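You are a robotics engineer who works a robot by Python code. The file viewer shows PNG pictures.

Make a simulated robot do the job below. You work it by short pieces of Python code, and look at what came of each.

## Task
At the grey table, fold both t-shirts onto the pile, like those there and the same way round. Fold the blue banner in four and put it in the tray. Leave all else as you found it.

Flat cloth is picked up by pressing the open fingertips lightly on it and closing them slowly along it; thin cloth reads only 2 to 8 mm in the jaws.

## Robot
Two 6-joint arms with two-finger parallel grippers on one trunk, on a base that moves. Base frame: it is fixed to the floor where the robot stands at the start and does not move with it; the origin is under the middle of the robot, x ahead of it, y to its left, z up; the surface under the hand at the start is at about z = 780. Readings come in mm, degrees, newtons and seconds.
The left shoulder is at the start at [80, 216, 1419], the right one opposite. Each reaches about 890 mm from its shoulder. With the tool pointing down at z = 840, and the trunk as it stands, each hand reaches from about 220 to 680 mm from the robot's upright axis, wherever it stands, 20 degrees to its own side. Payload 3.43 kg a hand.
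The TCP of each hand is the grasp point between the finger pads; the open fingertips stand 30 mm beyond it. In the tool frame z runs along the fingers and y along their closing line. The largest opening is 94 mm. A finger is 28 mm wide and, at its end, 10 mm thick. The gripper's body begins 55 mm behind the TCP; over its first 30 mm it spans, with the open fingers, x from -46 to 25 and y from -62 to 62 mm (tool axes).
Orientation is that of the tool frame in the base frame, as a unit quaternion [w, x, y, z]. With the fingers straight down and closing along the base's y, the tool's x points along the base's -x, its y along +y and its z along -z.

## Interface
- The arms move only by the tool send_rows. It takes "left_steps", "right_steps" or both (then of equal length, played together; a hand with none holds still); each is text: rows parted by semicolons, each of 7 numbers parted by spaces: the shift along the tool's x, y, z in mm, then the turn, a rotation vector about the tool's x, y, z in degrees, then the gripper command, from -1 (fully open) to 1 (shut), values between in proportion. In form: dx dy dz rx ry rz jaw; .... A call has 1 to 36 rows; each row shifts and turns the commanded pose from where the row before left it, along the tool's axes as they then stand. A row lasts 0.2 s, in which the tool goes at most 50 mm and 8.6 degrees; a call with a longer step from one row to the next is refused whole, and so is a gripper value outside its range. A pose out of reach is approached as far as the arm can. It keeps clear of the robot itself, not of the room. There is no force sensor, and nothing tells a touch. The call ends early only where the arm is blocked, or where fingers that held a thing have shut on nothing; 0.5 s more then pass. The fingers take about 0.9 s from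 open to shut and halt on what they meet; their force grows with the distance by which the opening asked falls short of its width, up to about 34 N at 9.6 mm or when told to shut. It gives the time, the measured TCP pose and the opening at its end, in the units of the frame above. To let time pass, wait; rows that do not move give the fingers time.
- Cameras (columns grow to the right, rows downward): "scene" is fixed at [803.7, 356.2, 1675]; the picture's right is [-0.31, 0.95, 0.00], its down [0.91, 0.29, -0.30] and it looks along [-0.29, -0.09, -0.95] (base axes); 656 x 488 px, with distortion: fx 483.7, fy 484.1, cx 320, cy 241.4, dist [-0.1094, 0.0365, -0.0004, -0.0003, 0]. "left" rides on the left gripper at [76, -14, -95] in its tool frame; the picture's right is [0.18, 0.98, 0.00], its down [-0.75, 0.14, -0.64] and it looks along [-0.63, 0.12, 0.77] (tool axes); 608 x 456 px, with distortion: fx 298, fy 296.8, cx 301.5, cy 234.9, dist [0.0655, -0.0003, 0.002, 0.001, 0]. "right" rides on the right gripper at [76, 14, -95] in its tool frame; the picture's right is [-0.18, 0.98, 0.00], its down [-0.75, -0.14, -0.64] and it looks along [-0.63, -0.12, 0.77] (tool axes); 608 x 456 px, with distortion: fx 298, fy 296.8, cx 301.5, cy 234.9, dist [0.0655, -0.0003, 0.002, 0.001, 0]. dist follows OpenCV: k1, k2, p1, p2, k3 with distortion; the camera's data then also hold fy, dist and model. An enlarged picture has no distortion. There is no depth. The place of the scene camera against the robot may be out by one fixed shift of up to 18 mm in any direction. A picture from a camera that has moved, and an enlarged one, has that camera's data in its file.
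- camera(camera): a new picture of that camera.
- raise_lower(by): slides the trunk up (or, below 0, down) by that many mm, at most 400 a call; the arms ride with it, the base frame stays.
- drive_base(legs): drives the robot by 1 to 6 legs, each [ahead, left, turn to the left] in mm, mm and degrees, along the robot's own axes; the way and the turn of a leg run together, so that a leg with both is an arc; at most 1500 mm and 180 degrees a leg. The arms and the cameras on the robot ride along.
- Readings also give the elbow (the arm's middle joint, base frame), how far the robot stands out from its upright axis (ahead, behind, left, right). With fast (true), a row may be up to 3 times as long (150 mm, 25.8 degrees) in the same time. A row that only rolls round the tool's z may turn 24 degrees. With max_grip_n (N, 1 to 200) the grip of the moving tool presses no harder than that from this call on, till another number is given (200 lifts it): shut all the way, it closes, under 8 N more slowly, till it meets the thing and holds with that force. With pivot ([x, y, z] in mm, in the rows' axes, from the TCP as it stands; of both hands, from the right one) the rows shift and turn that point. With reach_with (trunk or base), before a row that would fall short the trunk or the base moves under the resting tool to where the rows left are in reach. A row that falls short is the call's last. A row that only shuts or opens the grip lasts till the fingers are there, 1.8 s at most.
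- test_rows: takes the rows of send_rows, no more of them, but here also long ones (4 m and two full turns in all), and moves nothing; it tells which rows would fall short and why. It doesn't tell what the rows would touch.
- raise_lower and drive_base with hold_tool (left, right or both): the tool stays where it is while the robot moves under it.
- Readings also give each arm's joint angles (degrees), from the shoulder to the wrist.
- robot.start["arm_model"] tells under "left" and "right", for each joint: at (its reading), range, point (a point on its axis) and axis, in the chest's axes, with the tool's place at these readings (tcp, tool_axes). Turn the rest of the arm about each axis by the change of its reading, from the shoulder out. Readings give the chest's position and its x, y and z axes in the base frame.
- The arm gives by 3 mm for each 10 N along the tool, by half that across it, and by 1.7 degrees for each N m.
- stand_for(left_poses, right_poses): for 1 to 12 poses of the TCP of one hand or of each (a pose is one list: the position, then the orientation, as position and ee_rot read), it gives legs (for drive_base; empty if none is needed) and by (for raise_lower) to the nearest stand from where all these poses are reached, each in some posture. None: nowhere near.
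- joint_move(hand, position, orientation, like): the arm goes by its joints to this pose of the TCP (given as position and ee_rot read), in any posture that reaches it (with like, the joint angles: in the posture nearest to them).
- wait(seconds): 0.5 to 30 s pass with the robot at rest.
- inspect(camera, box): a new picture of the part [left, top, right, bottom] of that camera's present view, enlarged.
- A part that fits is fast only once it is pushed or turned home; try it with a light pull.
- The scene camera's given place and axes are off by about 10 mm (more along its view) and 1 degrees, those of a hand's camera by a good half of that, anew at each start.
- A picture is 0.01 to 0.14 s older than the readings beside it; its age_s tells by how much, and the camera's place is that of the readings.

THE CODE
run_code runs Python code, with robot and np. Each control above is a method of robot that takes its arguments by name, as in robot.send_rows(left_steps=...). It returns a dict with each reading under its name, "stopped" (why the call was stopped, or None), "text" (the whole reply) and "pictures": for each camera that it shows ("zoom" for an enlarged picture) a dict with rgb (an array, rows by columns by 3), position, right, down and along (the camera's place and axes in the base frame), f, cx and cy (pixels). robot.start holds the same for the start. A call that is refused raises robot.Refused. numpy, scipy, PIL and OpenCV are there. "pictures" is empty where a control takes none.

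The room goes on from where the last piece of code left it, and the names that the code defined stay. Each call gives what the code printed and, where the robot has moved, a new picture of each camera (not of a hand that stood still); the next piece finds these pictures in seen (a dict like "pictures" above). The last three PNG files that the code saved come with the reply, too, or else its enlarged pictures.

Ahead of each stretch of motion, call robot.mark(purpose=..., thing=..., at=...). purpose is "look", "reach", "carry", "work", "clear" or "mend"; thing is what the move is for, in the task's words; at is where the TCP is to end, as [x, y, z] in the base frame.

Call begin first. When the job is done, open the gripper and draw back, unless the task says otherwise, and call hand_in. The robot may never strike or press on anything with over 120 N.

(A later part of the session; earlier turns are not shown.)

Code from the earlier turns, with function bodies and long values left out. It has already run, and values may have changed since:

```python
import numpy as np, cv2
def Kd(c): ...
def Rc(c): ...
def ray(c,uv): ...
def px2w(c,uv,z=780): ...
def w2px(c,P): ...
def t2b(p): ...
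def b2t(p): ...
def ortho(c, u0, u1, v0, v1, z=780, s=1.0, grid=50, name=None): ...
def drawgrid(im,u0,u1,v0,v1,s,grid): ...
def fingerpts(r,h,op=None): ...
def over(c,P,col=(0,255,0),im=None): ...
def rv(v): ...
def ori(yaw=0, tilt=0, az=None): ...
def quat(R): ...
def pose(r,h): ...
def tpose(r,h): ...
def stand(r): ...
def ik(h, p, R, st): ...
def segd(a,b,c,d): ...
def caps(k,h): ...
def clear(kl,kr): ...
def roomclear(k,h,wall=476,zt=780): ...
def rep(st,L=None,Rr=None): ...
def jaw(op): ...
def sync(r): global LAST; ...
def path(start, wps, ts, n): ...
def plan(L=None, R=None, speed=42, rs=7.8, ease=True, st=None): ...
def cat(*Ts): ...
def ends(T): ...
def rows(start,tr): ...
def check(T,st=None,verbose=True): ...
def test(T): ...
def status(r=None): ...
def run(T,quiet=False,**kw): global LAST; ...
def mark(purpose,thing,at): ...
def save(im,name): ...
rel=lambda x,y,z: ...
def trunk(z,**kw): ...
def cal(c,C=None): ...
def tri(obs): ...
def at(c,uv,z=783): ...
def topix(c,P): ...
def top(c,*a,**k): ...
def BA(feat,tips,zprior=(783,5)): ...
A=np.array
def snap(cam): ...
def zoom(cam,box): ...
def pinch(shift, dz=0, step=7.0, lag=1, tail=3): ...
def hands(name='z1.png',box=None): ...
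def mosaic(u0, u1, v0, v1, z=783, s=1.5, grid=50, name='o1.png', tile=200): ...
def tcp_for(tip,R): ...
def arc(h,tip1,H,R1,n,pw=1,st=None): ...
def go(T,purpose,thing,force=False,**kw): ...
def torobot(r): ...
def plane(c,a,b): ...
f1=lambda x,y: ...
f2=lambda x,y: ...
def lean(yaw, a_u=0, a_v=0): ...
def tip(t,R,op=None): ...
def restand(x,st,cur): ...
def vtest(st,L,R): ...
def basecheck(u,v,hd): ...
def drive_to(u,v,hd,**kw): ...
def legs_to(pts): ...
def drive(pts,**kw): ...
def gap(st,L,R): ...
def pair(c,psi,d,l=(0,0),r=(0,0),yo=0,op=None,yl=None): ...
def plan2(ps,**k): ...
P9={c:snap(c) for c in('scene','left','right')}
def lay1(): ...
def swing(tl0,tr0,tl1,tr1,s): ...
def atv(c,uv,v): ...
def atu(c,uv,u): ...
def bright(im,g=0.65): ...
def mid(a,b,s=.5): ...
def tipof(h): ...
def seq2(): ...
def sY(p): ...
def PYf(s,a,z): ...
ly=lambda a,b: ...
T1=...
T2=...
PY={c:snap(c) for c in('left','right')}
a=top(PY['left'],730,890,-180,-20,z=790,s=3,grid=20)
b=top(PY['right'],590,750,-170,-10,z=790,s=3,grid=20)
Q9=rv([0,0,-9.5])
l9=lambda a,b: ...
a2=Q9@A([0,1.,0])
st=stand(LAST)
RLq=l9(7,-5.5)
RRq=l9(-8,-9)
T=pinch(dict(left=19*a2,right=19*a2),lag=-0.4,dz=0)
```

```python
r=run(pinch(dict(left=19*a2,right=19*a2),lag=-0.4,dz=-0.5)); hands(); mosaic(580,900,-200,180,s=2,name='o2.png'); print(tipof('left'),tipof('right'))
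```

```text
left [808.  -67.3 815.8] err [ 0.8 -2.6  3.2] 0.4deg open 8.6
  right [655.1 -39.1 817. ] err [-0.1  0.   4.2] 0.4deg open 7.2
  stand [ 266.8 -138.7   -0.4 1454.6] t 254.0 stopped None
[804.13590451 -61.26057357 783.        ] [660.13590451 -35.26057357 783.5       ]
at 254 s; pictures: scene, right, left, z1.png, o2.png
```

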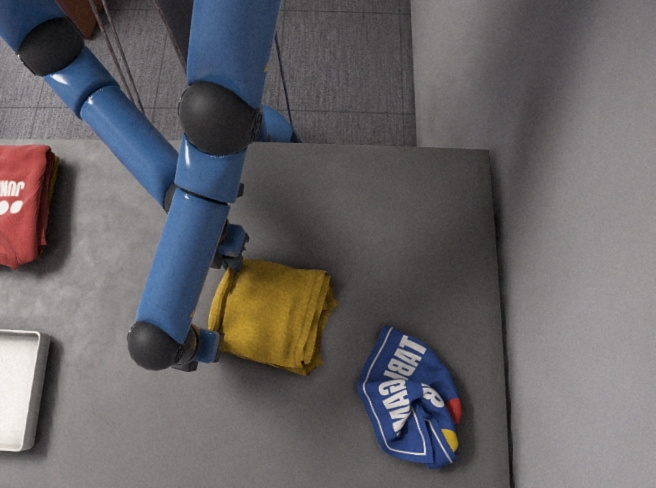

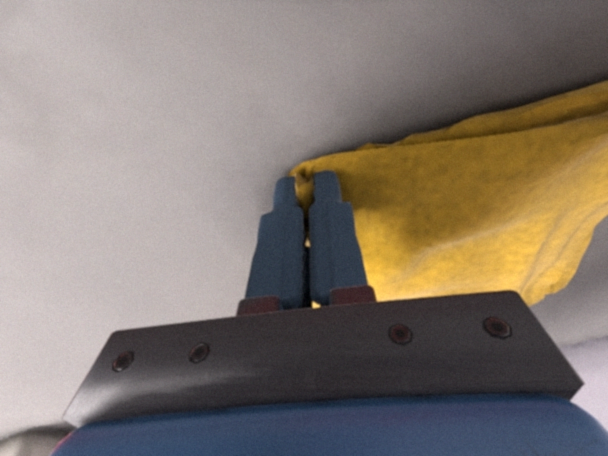

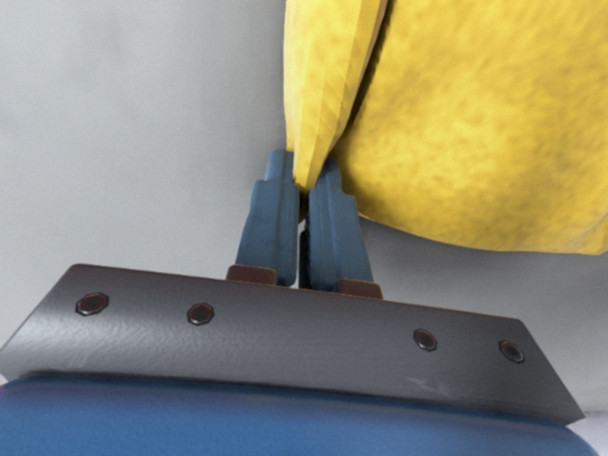

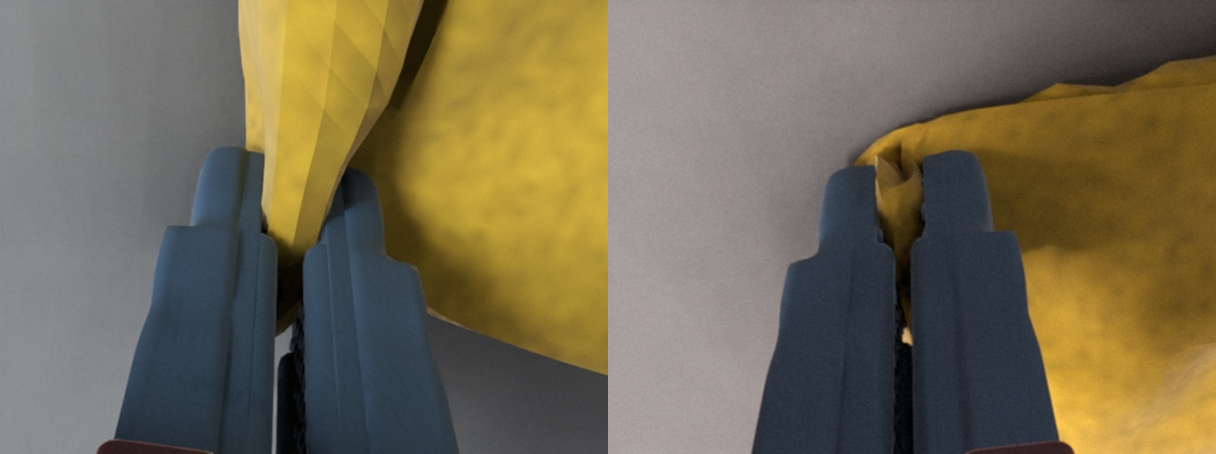

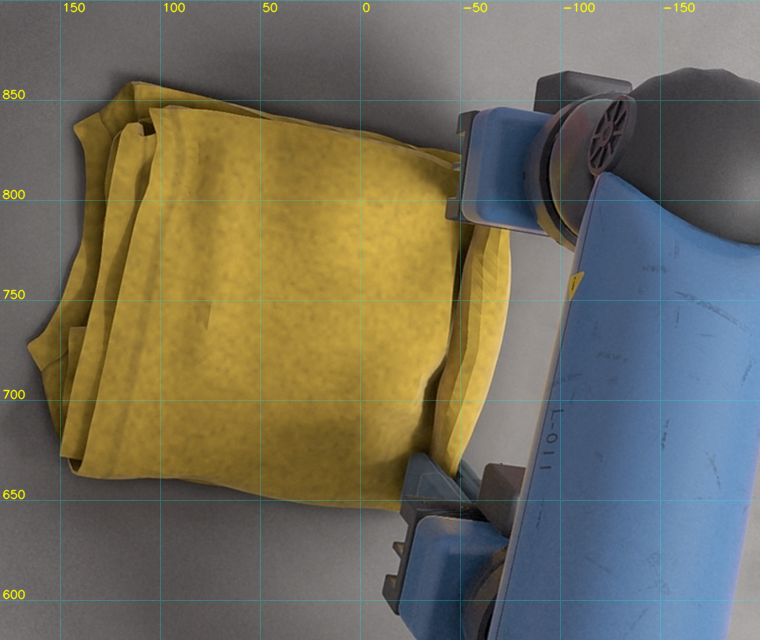

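```python
ps=[pair([732,-50,842],-3,74,(9,10),(-13,-16),1.4),pair([745,-70,935],24,74,(9,24),(-11,-3),1),pair([810,-115,1035],62,74,(5,35),(-5,26),0),pair([905,-143,1080],90,74,(2,40),(-2,40),0)]
T=plan2(ps,speed=[22,30,34,30],rs=7)
go(T,'carry','yellow t-shirt'); hands(box=[150,0,608,340]);
```

```text
rows 19 {'gap': 9, 'wall': 345, 'table': 94, 'marg': 9, 'D': 657} [] 
  left [ 886.3  -67.1 1102. ] err [ 0.5  0.9 -1. ] 0.3deg open 7.9
  right [ 885.4 -218.3 1102.8] err [-0.3 -0.2 -0.2] 0.3deg open 6.8
  stand [ 268.7 -137.7   -0.4 1454.5] t 259.0 stopped None
at 259 s; pictures: scene, right, left, z1.png
```

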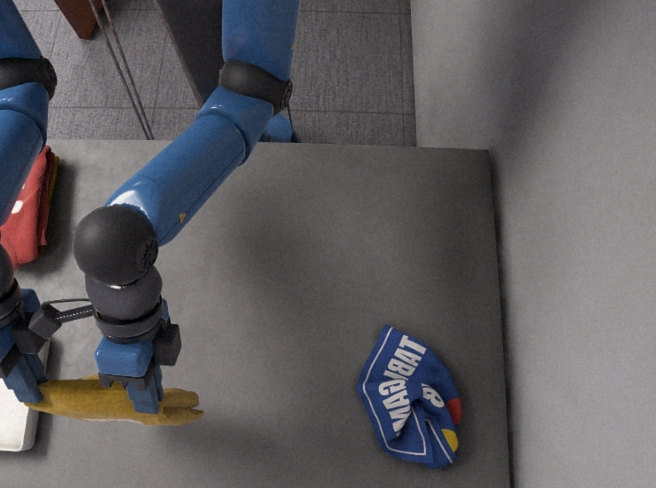

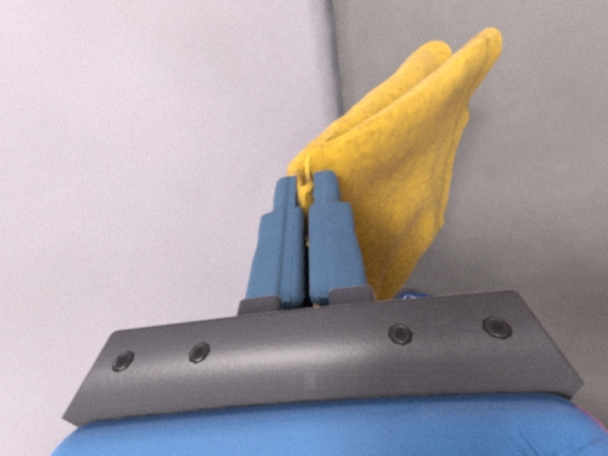

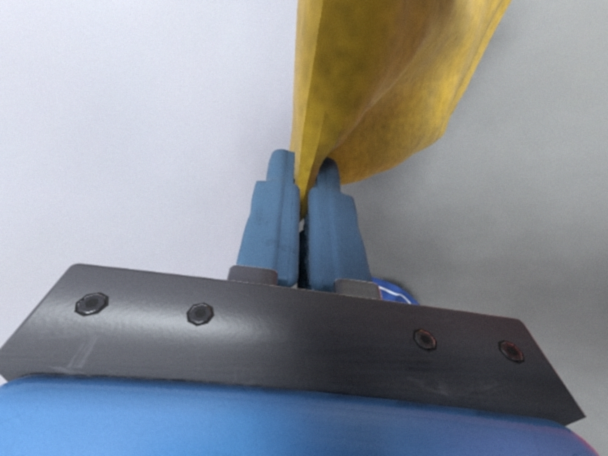

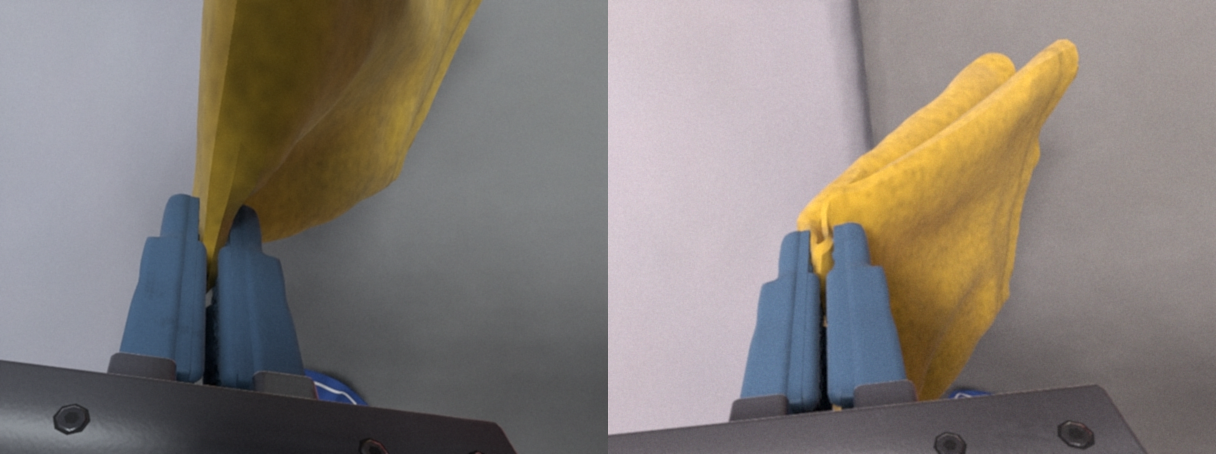

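```python
mark('carry','yellow t-shirt',[700,-438,1102]); drive([[160,-300,0],[85,-507,0]])
P8={c:snap(c) for c in('scene','left','right')}
zr_=zoom('right',[400,0,608,300]); zl_=zoom('left',[400,0,608,260]); zs_=zoom('scene',[0,140,110,290])
save(np.hstack([zr_['rgb'],zl_['rgb'],zs_['rgb'][:454]]),'z1.png'); print(tipof('left'),tipof('right'))
```

```text
{'stay': 28, 'leg': 63, 'wall': 331}
  left [ 702.4 -439.5 1102.3] err [0. 0. 0.] 0.0deg open 7.9
  right [ 701.3 -590.7 1103. ] err [0. 0. 0.] 0.0deg open 6.8
  stand [  84.7 -509.6   -0.4 1454.5] t 263.0 stopped None
[ 721.66494619 -440.62464125 1079.36036609] [ 720.55028186 -589.60873779 1080.03347401]
at 263 s; pictures: scene, right, left, z1.png
```

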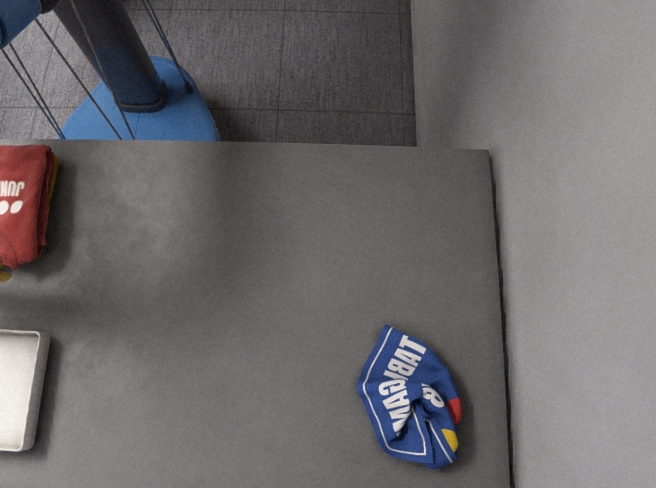

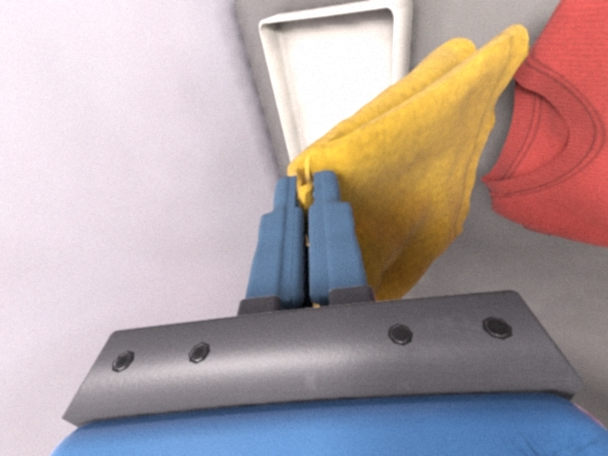

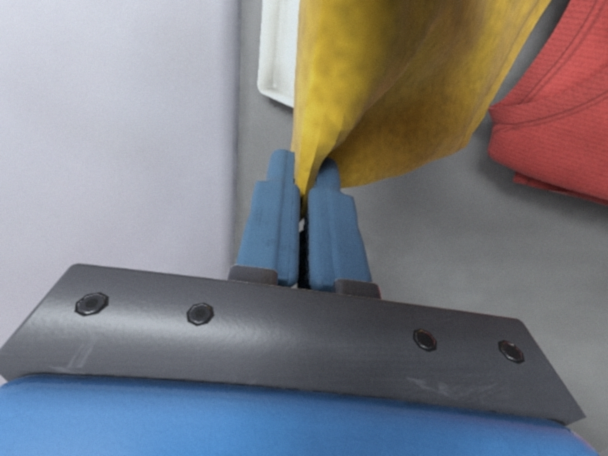

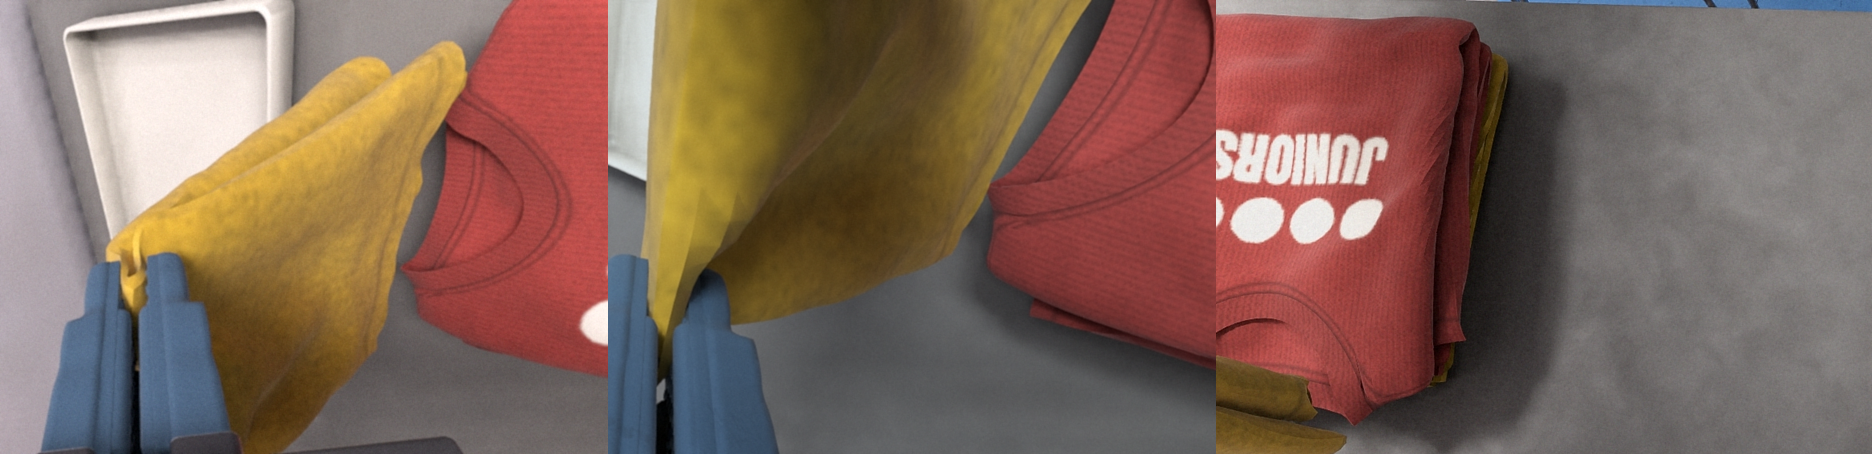

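```python
print('neck',tri([(zr_,(402,268)),(zl_,(381,192)),(zs_,(141,424))]))
print('dot1',tri([(zr_,(600,322)),(zs_,(145,219))]))
print('hemL',tri([(zl_,(423,317)),(zs_,(250,343))]))
print('foldL',tri([(P9['left'],(325,140)),(zs_,(252,22))]))
for uv in[(130,438),(99,415)]: print(atu(zs_,uv,722),atu(zs_,uv,705))
```

```text
neck (array([ 699.5, -449.5,  822.6]), [[-2.1, 0.9], [3.3, -1.6], [1.2, -0.1]])
dot1 (array([ 583.5, -457.9,  849.3]), [[4.2, 1.8], [-0.7, 3.3]])
hemL (array([ 647.6, -396.1,  823.2]), [[-0.1, -0.1], [0.1, -0.3]])
foldL (array([ 447.7, -426.3,  842.6]), [[0.9, 1.3], [-1.2, 1.0]])
[ 722. -403.  899.] [ 705. -466.  805.]
[ 722. -380.  959.] [ 705. -441.  872.]
at 263 s; pictures: none, as the robot has not moved
```

```python
ps=[pair(c,90.5,74.3,(2,a),(-2,a)) for c,a in(([724,-514,1040],40),([688,-515,1020],39),([600,-516,938],38),([528,-517,884],38),([492,-518,866],40))]
T=plan2(ps,speed=[22,20,24,22,14])
go(T,'carry','yellow t-shirt')
P9={c:snap(c) for c in('scene','left','right')}
a=mosaic(380,760,-640,-340,z=855,s=1.8,name=None); b=top(P9['right'],380,760,-640,-340,z=855,s=1.8); save(np.hstack([a,b]),'o1.png')
```

```text
rows 16 {'gap': 10, 'wall': 659, 'table': 114, 'marg': 34, 'D': 491} [] 
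  left [ 472.  -441.1  889.5] err [-0.1  1.7  0.5] 0.3deg open 7.9
  right [ 473.1 -592.7  889.7] err [-0.3  0.8  0.7] 0.2deg open 6.8
  stand [  84.5 -508.    -0.4 1454.5] t 270.6 stopped None
at 271 s; pictures: scene, right, left, o1.png
```

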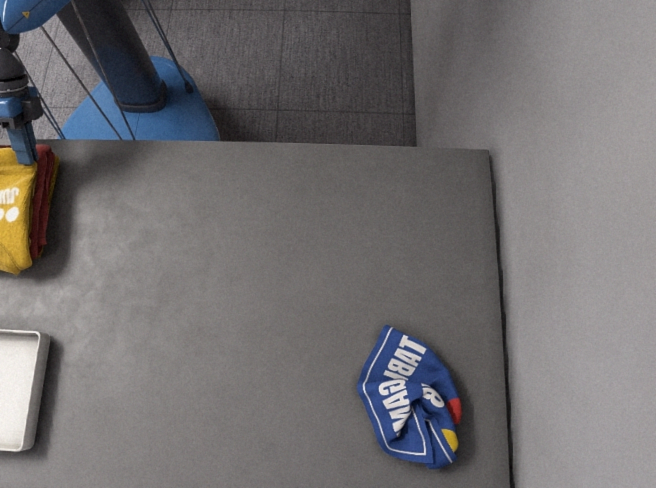

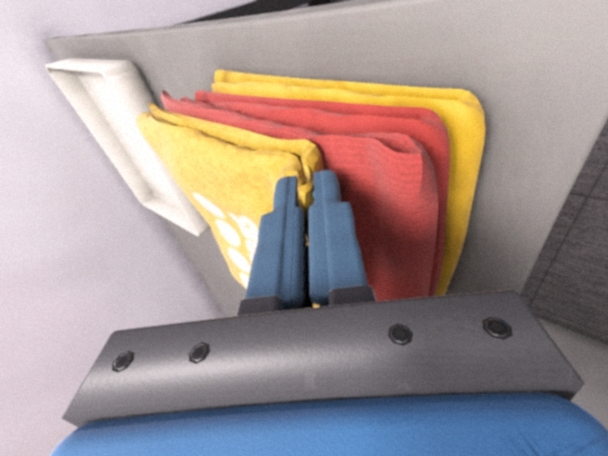

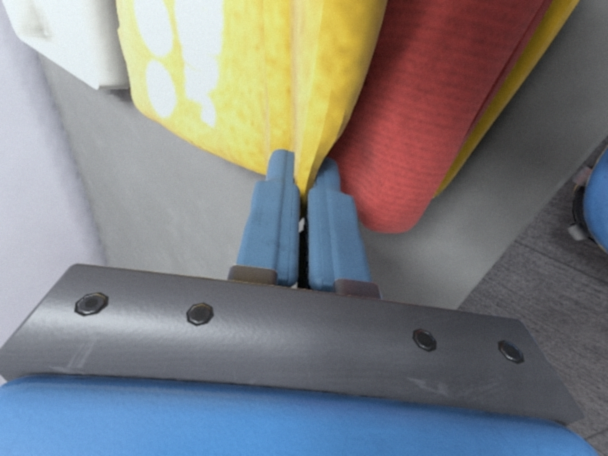

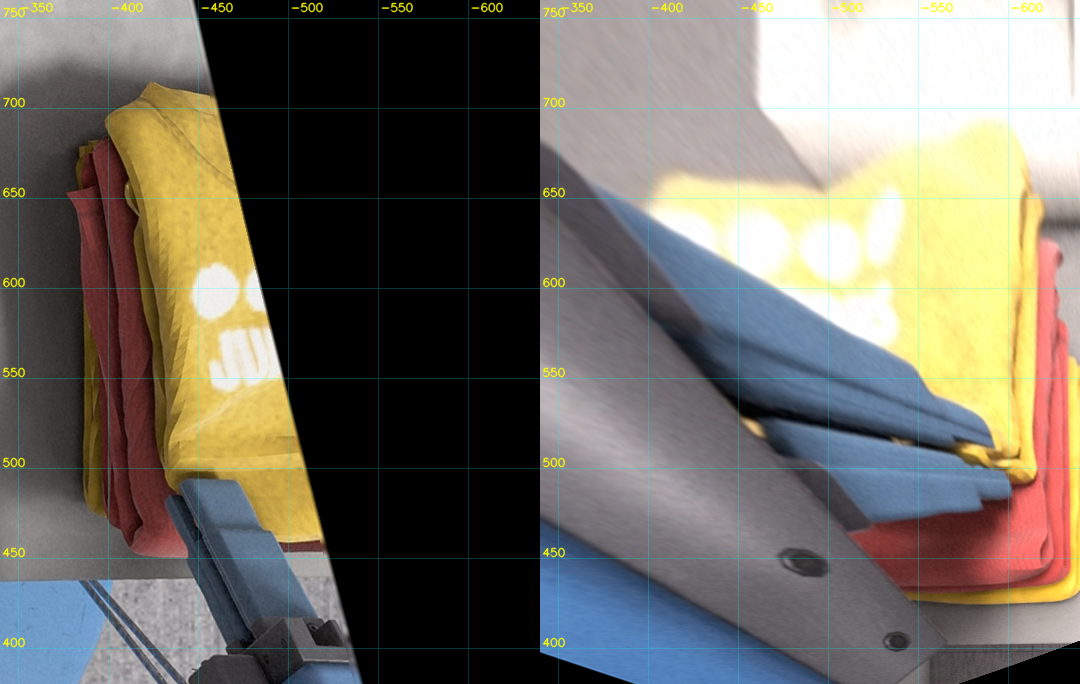

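```python
P_=lambda c,a,op,d=74.3: pair(c,88.5,d,(2,a),(-2,a),op=op)
ps=[P_([476,-519,858],45,0),P_([481,-519,863],45,26),P_([442,-519,865],38,28,76),P_([436,-512,925],28,40,86)]
T=plan2(ps,speed=[5,3,12,25],rs=4); go(T,'clear','yellow t-shirt')
P9={c:snap(c) for c in('scene','left','right')}
a=mosaic(380,760,-640,-340,z=855,s=1.8,name=None); b=top(P9['right'],380,760,-640,-340,z=855,s=1.8); save(np.hstack([a,b]),'o1.png')
im=mosaic(740,1040,180,440,z=795,s=3.5,grid=0,name=None,tile=110); save(drawgrid(bright(im,0.9),740,1040,180,440,3.5,50),'o2.png')
```

```text
rows 13 {'gap': 10, 'wall': 626, 'table': 99, 'marg': 22, 'D': 475} [] 
  left [ 423.8 -423.2  951.4] err [-0.5  1.4 -0.1] 0.5deg open 39.6
  right [ 418.6 -597.9  952.1] err [-1.   0.7  0.6] 0.2deg open 39.6
  stand [  84.7 -507.9   -0.4 1454.5] t 277.6 stopped None
at 278 s; pictures: scene, right, left, o1.png, o2.png
```

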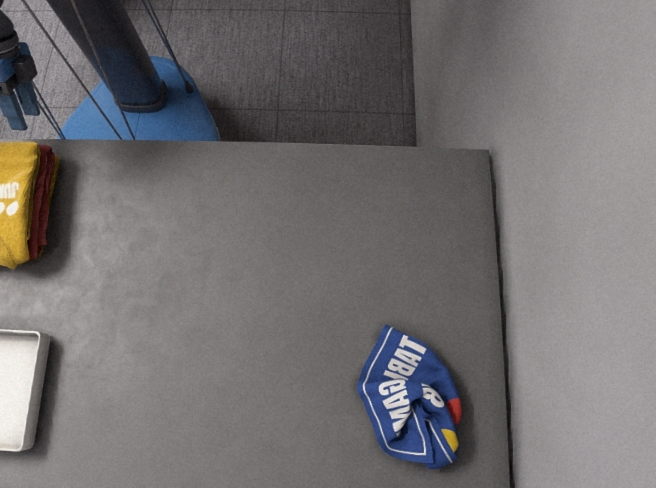

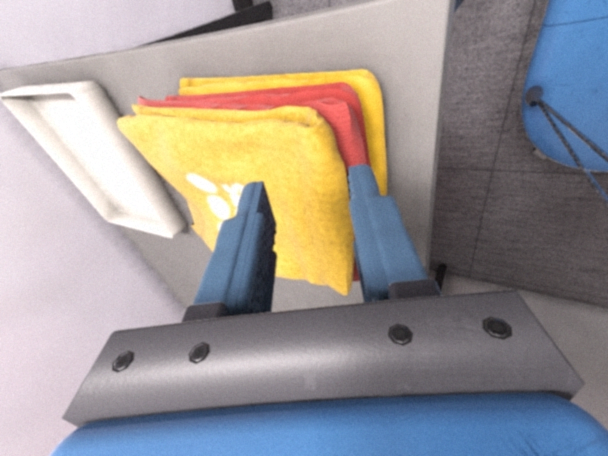

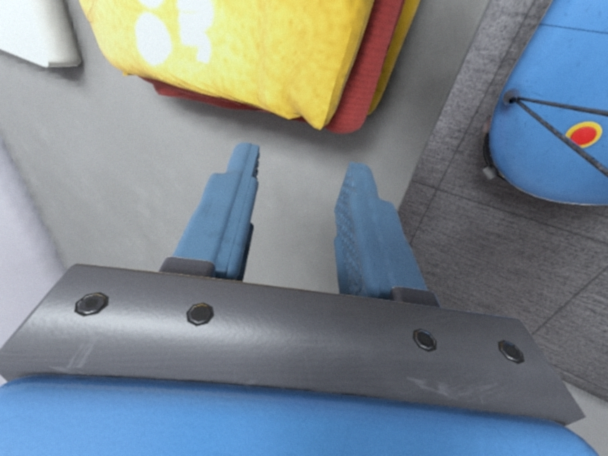

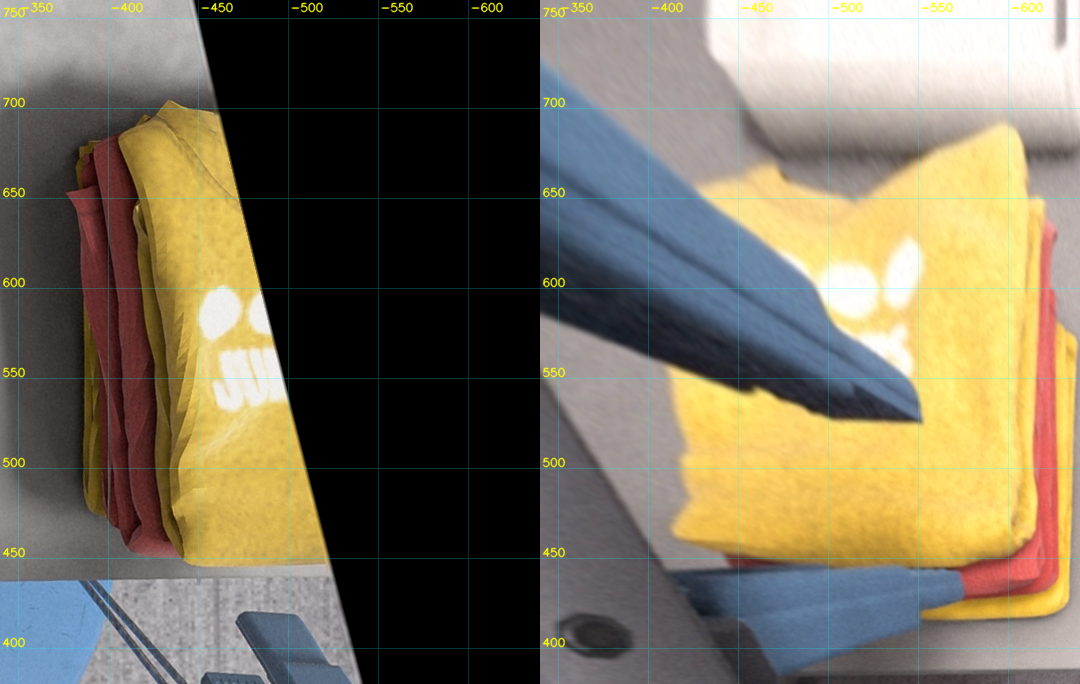

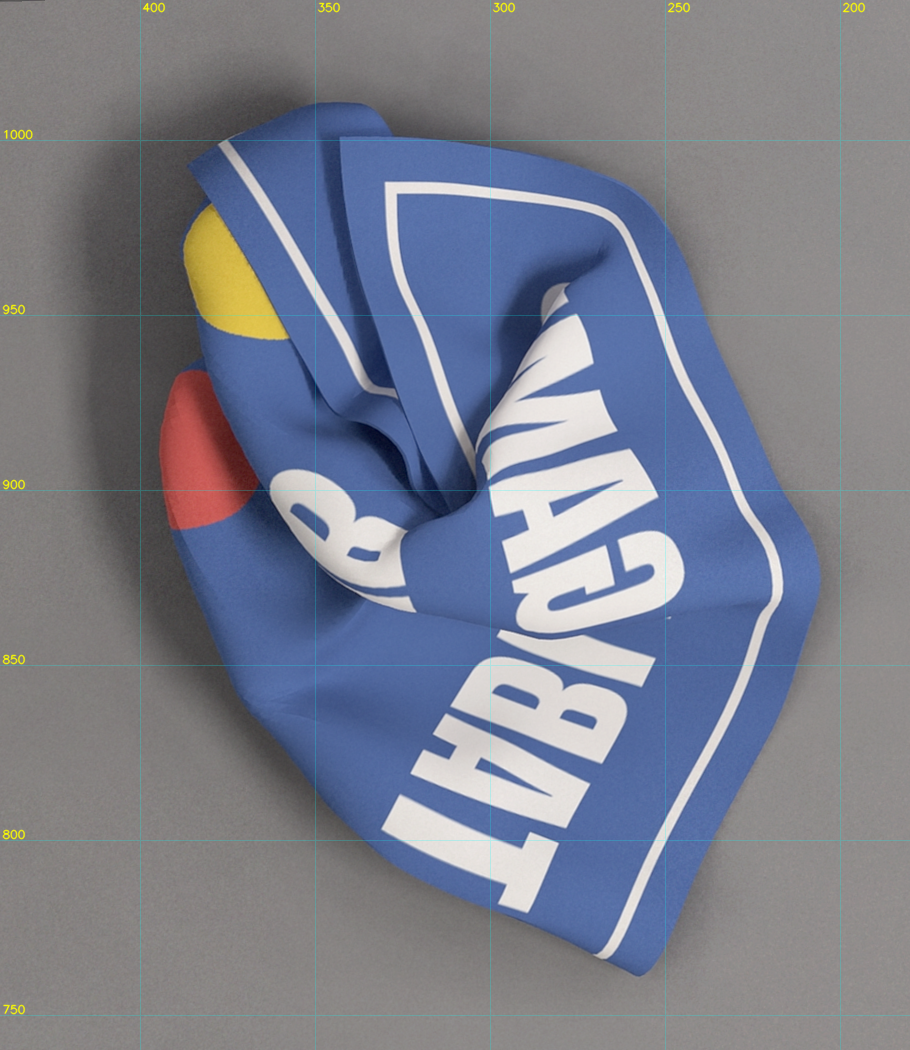

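```python
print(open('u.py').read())
print(status())
```

```text
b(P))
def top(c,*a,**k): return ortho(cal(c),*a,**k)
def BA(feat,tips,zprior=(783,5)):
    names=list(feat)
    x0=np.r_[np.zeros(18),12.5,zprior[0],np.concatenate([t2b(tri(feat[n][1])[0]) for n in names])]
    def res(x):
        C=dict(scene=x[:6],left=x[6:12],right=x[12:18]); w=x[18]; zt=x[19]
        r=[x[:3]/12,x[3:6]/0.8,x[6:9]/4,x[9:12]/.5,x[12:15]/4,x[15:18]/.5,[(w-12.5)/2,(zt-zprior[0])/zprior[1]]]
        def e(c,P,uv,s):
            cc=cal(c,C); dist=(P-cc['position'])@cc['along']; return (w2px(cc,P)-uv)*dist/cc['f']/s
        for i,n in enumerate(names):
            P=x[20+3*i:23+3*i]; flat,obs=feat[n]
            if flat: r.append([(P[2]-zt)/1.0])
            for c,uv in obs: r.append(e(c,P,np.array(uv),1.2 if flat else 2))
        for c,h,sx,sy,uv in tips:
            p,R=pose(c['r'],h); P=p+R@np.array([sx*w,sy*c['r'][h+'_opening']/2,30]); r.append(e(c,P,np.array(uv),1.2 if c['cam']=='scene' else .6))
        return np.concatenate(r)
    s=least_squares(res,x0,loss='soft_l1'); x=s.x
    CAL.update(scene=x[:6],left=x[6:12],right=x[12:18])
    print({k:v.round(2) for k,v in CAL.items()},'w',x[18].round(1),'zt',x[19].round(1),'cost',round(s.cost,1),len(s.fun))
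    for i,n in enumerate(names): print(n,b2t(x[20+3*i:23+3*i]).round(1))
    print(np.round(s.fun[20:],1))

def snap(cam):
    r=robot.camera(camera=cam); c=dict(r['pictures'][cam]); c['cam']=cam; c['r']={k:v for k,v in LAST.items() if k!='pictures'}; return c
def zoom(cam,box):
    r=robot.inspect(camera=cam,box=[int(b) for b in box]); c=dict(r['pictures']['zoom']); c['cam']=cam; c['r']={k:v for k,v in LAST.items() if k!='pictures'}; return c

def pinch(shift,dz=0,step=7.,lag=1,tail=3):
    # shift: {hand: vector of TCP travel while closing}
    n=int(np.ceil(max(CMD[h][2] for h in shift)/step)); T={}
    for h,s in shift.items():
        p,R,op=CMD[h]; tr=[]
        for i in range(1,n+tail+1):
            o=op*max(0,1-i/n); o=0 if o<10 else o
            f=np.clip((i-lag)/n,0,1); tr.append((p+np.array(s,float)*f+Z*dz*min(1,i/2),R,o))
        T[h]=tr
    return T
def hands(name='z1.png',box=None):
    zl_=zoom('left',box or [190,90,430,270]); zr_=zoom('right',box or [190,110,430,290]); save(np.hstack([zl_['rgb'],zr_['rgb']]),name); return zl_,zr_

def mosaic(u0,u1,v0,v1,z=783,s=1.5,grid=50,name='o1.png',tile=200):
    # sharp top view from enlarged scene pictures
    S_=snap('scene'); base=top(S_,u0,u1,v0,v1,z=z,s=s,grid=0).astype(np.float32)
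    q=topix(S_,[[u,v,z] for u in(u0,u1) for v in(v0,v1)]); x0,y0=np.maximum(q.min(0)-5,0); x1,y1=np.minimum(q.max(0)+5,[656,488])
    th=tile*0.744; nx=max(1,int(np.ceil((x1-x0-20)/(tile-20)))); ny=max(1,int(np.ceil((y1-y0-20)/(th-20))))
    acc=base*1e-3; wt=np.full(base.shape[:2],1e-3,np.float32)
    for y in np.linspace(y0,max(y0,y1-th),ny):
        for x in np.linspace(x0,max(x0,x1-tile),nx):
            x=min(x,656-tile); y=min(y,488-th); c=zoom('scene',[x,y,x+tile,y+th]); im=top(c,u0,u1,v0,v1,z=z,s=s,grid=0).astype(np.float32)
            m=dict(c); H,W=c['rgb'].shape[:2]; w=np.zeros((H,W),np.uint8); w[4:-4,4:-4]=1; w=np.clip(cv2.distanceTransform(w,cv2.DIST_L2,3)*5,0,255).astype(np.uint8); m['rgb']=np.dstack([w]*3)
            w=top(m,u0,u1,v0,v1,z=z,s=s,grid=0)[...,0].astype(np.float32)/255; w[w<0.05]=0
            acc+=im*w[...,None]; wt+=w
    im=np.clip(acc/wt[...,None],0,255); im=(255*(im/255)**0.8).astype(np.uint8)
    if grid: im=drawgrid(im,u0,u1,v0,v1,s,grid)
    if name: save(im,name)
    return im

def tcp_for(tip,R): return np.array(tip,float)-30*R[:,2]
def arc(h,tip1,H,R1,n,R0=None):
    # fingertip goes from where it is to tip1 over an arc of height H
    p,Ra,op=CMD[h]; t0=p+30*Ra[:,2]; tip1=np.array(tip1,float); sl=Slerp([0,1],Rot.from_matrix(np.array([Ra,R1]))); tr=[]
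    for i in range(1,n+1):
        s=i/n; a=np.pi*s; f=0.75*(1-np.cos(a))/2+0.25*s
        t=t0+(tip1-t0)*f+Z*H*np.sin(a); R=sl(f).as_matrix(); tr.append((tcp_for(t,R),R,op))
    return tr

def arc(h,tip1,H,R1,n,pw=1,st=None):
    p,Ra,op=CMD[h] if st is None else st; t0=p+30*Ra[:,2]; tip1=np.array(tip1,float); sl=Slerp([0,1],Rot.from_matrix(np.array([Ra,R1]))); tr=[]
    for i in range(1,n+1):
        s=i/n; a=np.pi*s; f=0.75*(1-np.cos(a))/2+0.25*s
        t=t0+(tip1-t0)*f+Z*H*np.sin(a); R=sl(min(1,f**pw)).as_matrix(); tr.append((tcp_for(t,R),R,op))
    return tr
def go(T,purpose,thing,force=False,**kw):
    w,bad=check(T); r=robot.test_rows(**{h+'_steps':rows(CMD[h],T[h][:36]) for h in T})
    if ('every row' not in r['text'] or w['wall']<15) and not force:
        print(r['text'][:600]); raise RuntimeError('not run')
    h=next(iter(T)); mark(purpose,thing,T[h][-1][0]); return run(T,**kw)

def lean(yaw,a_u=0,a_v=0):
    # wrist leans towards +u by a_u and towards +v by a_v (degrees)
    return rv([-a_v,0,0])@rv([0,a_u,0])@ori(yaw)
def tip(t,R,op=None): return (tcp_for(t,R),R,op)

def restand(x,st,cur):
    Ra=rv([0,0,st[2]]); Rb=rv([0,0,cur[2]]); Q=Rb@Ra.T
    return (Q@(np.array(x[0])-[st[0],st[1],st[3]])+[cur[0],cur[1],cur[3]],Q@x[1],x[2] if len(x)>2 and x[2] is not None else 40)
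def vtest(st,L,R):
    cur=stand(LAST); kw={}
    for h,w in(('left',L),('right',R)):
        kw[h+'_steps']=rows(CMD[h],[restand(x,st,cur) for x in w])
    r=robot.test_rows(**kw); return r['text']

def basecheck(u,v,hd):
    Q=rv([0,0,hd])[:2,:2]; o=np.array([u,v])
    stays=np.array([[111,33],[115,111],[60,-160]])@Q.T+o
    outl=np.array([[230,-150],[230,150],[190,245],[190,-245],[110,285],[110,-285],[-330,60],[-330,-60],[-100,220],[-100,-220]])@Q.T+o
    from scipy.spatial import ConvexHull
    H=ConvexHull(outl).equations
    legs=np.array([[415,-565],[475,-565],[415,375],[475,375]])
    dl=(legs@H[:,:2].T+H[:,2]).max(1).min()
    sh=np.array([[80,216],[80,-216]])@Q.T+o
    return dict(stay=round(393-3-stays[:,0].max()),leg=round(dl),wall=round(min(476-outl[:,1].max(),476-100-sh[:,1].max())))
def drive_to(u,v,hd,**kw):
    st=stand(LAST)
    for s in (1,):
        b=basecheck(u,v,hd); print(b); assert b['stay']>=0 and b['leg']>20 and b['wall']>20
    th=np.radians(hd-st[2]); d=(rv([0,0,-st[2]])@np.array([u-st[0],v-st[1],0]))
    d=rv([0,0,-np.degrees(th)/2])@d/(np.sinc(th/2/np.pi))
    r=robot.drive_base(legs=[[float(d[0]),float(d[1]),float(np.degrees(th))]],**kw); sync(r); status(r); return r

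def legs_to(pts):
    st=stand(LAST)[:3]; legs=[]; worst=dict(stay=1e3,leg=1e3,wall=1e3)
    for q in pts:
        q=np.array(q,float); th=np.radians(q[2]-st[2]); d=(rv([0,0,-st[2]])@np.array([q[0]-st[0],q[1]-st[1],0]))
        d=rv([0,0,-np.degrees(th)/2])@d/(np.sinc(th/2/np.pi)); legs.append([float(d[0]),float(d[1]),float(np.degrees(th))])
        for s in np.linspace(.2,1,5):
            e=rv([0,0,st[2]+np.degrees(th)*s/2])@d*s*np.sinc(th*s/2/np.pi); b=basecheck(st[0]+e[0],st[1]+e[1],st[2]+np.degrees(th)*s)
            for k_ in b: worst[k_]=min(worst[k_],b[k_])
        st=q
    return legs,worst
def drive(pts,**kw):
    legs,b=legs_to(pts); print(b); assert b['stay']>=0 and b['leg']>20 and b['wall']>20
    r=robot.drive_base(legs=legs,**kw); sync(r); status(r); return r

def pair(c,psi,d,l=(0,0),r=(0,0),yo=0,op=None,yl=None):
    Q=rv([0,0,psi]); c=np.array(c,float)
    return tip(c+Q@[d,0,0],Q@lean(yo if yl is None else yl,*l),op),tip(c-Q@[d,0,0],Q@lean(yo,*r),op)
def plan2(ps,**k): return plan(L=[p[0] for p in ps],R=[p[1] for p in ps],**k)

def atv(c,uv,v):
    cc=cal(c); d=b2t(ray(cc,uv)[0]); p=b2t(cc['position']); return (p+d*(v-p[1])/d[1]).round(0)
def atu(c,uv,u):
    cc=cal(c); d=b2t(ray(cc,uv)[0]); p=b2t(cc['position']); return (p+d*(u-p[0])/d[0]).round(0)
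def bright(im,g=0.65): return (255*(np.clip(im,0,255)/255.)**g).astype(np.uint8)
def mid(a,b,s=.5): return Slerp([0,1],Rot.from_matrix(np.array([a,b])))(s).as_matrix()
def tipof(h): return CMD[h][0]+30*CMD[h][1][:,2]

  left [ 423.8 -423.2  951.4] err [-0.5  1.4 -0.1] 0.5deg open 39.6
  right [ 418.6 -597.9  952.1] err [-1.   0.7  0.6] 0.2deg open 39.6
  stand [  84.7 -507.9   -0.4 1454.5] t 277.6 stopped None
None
at 278 s; pictures: none, as the robot has not moved
```

```python
s_=open('u.py').read(); i_=s_.find('def top(c')
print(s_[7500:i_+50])
im=mosaic(720,1080,160,460,z=790,s=3,grid=50,name='o1.png',tile=130)
S=snap('scene'); save(S['rgb'],'s1.png')
```

```text
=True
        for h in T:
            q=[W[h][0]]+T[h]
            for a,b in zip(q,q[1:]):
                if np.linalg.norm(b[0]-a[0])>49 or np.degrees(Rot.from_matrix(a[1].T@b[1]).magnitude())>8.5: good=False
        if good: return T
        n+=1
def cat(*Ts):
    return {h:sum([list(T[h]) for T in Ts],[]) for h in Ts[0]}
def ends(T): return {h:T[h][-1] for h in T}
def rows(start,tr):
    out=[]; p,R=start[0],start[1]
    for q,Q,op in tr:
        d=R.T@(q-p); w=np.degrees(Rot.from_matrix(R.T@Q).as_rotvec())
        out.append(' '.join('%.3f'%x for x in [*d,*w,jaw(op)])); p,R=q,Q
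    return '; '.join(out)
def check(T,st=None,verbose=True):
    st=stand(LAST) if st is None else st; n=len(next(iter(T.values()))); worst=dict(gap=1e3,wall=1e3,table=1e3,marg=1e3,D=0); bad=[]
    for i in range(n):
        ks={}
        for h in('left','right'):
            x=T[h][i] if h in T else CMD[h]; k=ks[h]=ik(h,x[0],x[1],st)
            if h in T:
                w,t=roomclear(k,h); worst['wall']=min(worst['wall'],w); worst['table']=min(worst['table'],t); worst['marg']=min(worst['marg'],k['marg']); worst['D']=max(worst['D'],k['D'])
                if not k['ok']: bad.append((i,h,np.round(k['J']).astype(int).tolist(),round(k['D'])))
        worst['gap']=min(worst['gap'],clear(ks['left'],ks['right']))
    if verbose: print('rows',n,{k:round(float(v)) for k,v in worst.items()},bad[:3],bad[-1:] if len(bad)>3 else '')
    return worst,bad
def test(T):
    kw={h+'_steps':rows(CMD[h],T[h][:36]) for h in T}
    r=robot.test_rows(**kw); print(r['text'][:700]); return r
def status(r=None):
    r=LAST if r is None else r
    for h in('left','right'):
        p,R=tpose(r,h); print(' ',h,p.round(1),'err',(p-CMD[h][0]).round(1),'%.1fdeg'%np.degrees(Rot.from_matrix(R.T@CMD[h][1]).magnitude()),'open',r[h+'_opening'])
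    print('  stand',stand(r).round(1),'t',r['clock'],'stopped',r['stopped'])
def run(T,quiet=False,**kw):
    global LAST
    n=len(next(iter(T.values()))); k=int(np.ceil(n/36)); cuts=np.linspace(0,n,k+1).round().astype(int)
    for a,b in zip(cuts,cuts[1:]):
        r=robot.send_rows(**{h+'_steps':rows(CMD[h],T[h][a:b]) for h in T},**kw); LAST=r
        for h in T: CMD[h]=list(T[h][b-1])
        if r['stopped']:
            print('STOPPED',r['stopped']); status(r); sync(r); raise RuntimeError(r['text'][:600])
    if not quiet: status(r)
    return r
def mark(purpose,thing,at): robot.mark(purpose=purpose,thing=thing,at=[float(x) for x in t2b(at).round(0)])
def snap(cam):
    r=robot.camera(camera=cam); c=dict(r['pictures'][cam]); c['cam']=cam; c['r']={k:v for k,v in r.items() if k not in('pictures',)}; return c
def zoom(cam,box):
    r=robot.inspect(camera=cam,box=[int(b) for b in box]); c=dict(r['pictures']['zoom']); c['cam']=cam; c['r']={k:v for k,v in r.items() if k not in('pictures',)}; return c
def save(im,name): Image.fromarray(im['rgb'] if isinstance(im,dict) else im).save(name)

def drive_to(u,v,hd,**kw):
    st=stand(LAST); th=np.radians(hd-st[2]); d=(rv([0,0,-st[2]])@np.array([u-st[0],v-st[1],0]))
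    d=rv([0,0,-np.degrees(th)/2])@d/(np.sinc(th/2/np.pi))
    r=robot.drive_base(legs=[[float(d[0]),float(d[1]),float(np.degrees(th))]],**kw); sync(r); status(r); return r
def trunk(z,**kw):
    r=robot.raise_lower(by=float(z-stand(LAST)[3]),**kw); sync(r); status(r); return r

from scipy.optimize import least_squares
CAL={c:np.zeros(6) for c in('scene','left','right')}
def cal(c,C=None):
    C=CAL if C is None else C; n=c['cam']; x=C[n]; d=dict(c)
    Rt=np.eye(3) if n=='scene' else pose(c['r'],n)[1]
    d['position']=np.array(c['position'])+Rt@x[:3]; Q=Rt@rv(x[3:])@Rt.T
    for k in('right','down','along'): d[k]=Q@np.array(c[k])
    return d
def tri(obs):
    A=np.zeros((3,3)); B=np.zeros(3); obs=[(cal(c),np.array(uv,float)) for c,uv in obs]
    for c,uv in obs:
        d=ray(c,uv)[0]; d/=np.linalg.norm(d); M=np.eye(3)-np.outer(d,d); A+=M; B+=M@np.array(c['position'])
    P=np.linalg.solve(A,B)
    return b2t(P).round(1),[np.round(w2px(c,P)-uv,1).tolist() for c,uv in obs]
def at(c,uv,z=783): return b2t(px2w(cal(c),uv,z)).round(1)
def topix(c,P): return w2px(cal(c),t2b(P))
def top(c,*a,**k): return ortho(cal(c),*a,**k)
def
at 278 s; pictures: o1.png, s1.png
```

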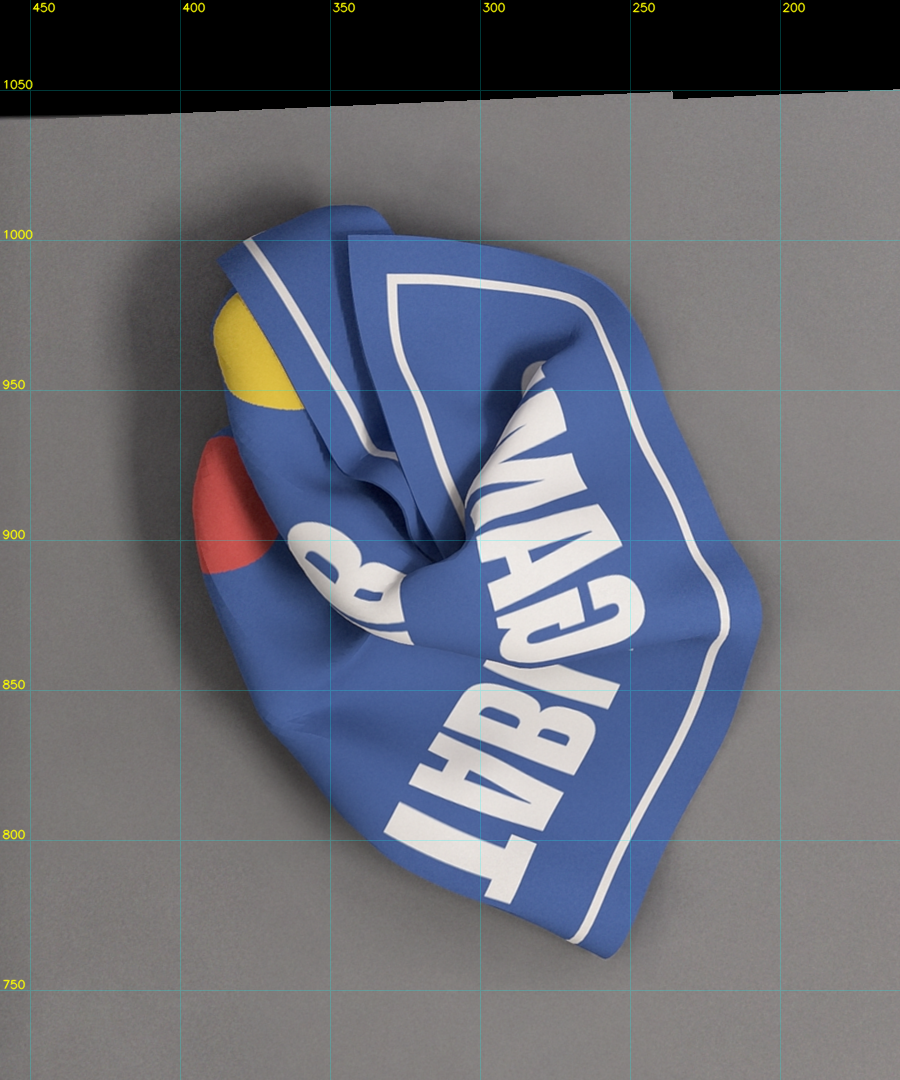

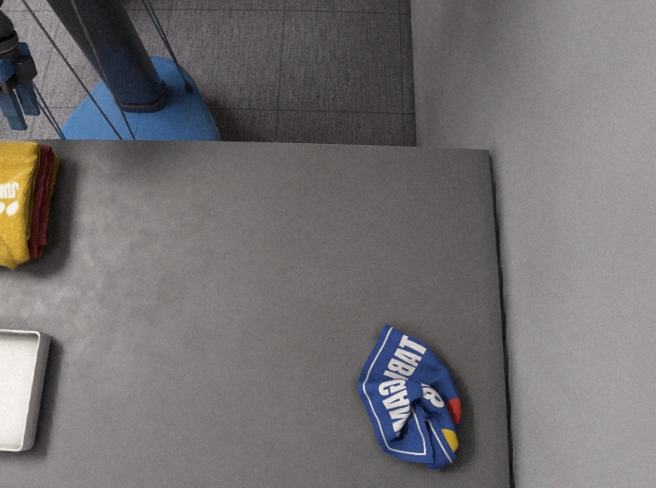

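```python
pts=[[120,-200,0],[266,15,0]]
legs,b=legs_to(pts); print(legs,b)
mark('reach','blue banner',[985,330,830])
r=drive(pts)
print(r['text'][:1500])
Lc=snap('left'); Rc_=snap('right'); S=snap('scene')
for c in (Lc,Rc_): print(topix(c,[[1001,343,800],[762,257,790],[875,206,785],[900,395,800]]).round(0))
```

```text
[[34.237371841863514, 308.0250106941368, 0.40566849121251464], [146.0, 215.0, 0.0]] {'stay': 9, 'leg': 85, 'wall': 145}
{'stay': 9, 'leg': 85, 'wall': 145}
  left [606.9 106.8 951. ] err [0. 0. 0.] 0.0deg open 39.6
  right [604.1 -67.3 952. ] err [0. 0. 0.] 0.0deg open 39.6
  stand [ 269.1   18.8    0.2 1454.5] t 281.9 stopped None
clock: 281.9
left_position: [553.5, 270.9, 951.0]
left_ee_rot: [-0.181, 0.769, -0.592, 0.16]
left_opening: 39.6
left_joint angles: [-36.3, -24.5, 0.0, 125.3, -14.4, -76.7, 125.0]
left_elbow: [159.0, 361.0, 1110.0]
right_position: [599.1, 102.9, 952.0]
right_ee_rot: [-0.201, 0.774, -0.586, 0.132]
right_opening: 39.6
right_joint angles: [-37.7, -24.7, 0.0, 125.5, -15.7, -77.7, -51.5]
right_elbow: [321.0, -188.0, 1110.0]
trunk travel left (down, up): [-786.0, 54.0]
robot x, y, heading: [255.0, 91.2, 16.2]
stands out: [380.0, 350.0, 360.0, 370.0]
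chest position: [253.3, 92.7, 1454.5]
chest axes: [[0.9597, 0.2811, -0.0006], [-0.2811, 0.9597, -0.001], [0.0003, 0.0012, 1.0]]
[[105. 196.]
 [233. 208.]
 [163. 137.]
 [157. 248.]]
[[216. 294.]
 [304. 296.]
 [244. 260.]
 [259. 321.]]
at 282 s; pictures: scene, right, left
```

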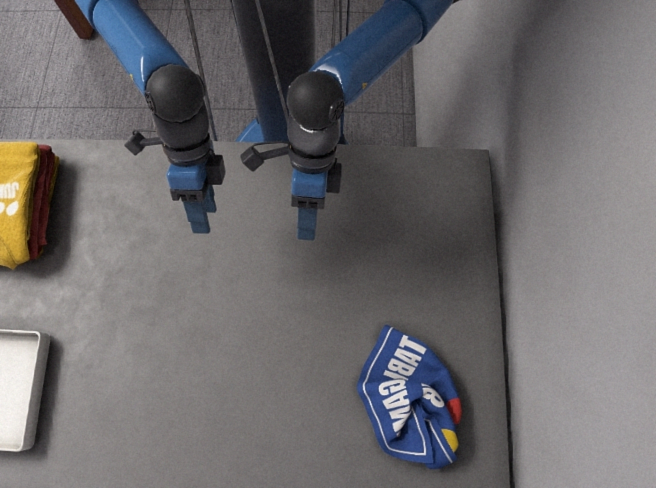

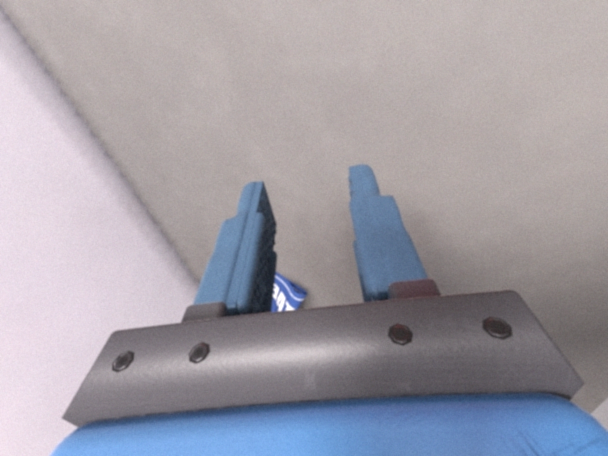

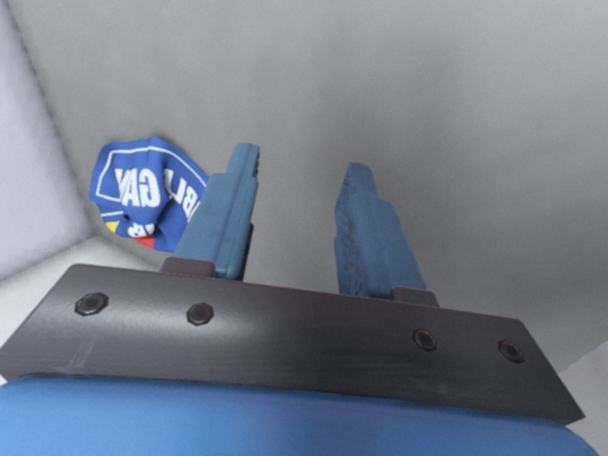

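```python
zl=zoom('left',[75,125,245,255]); save(cv2.rotate(zl['rgb'],cv2.ROTATE_180),'z1.png')
zs=zoom('scene',[370,390,490,480]); save(zs,'z2.png'); print(zl['rgb'].shape,zs['rgb'].shape)
save(zl,'z3.png')
```

```text
(454, 608, 3) (489, 656, 3)
at 282 s; pictures: z1.png, z2.png, z3.png
```

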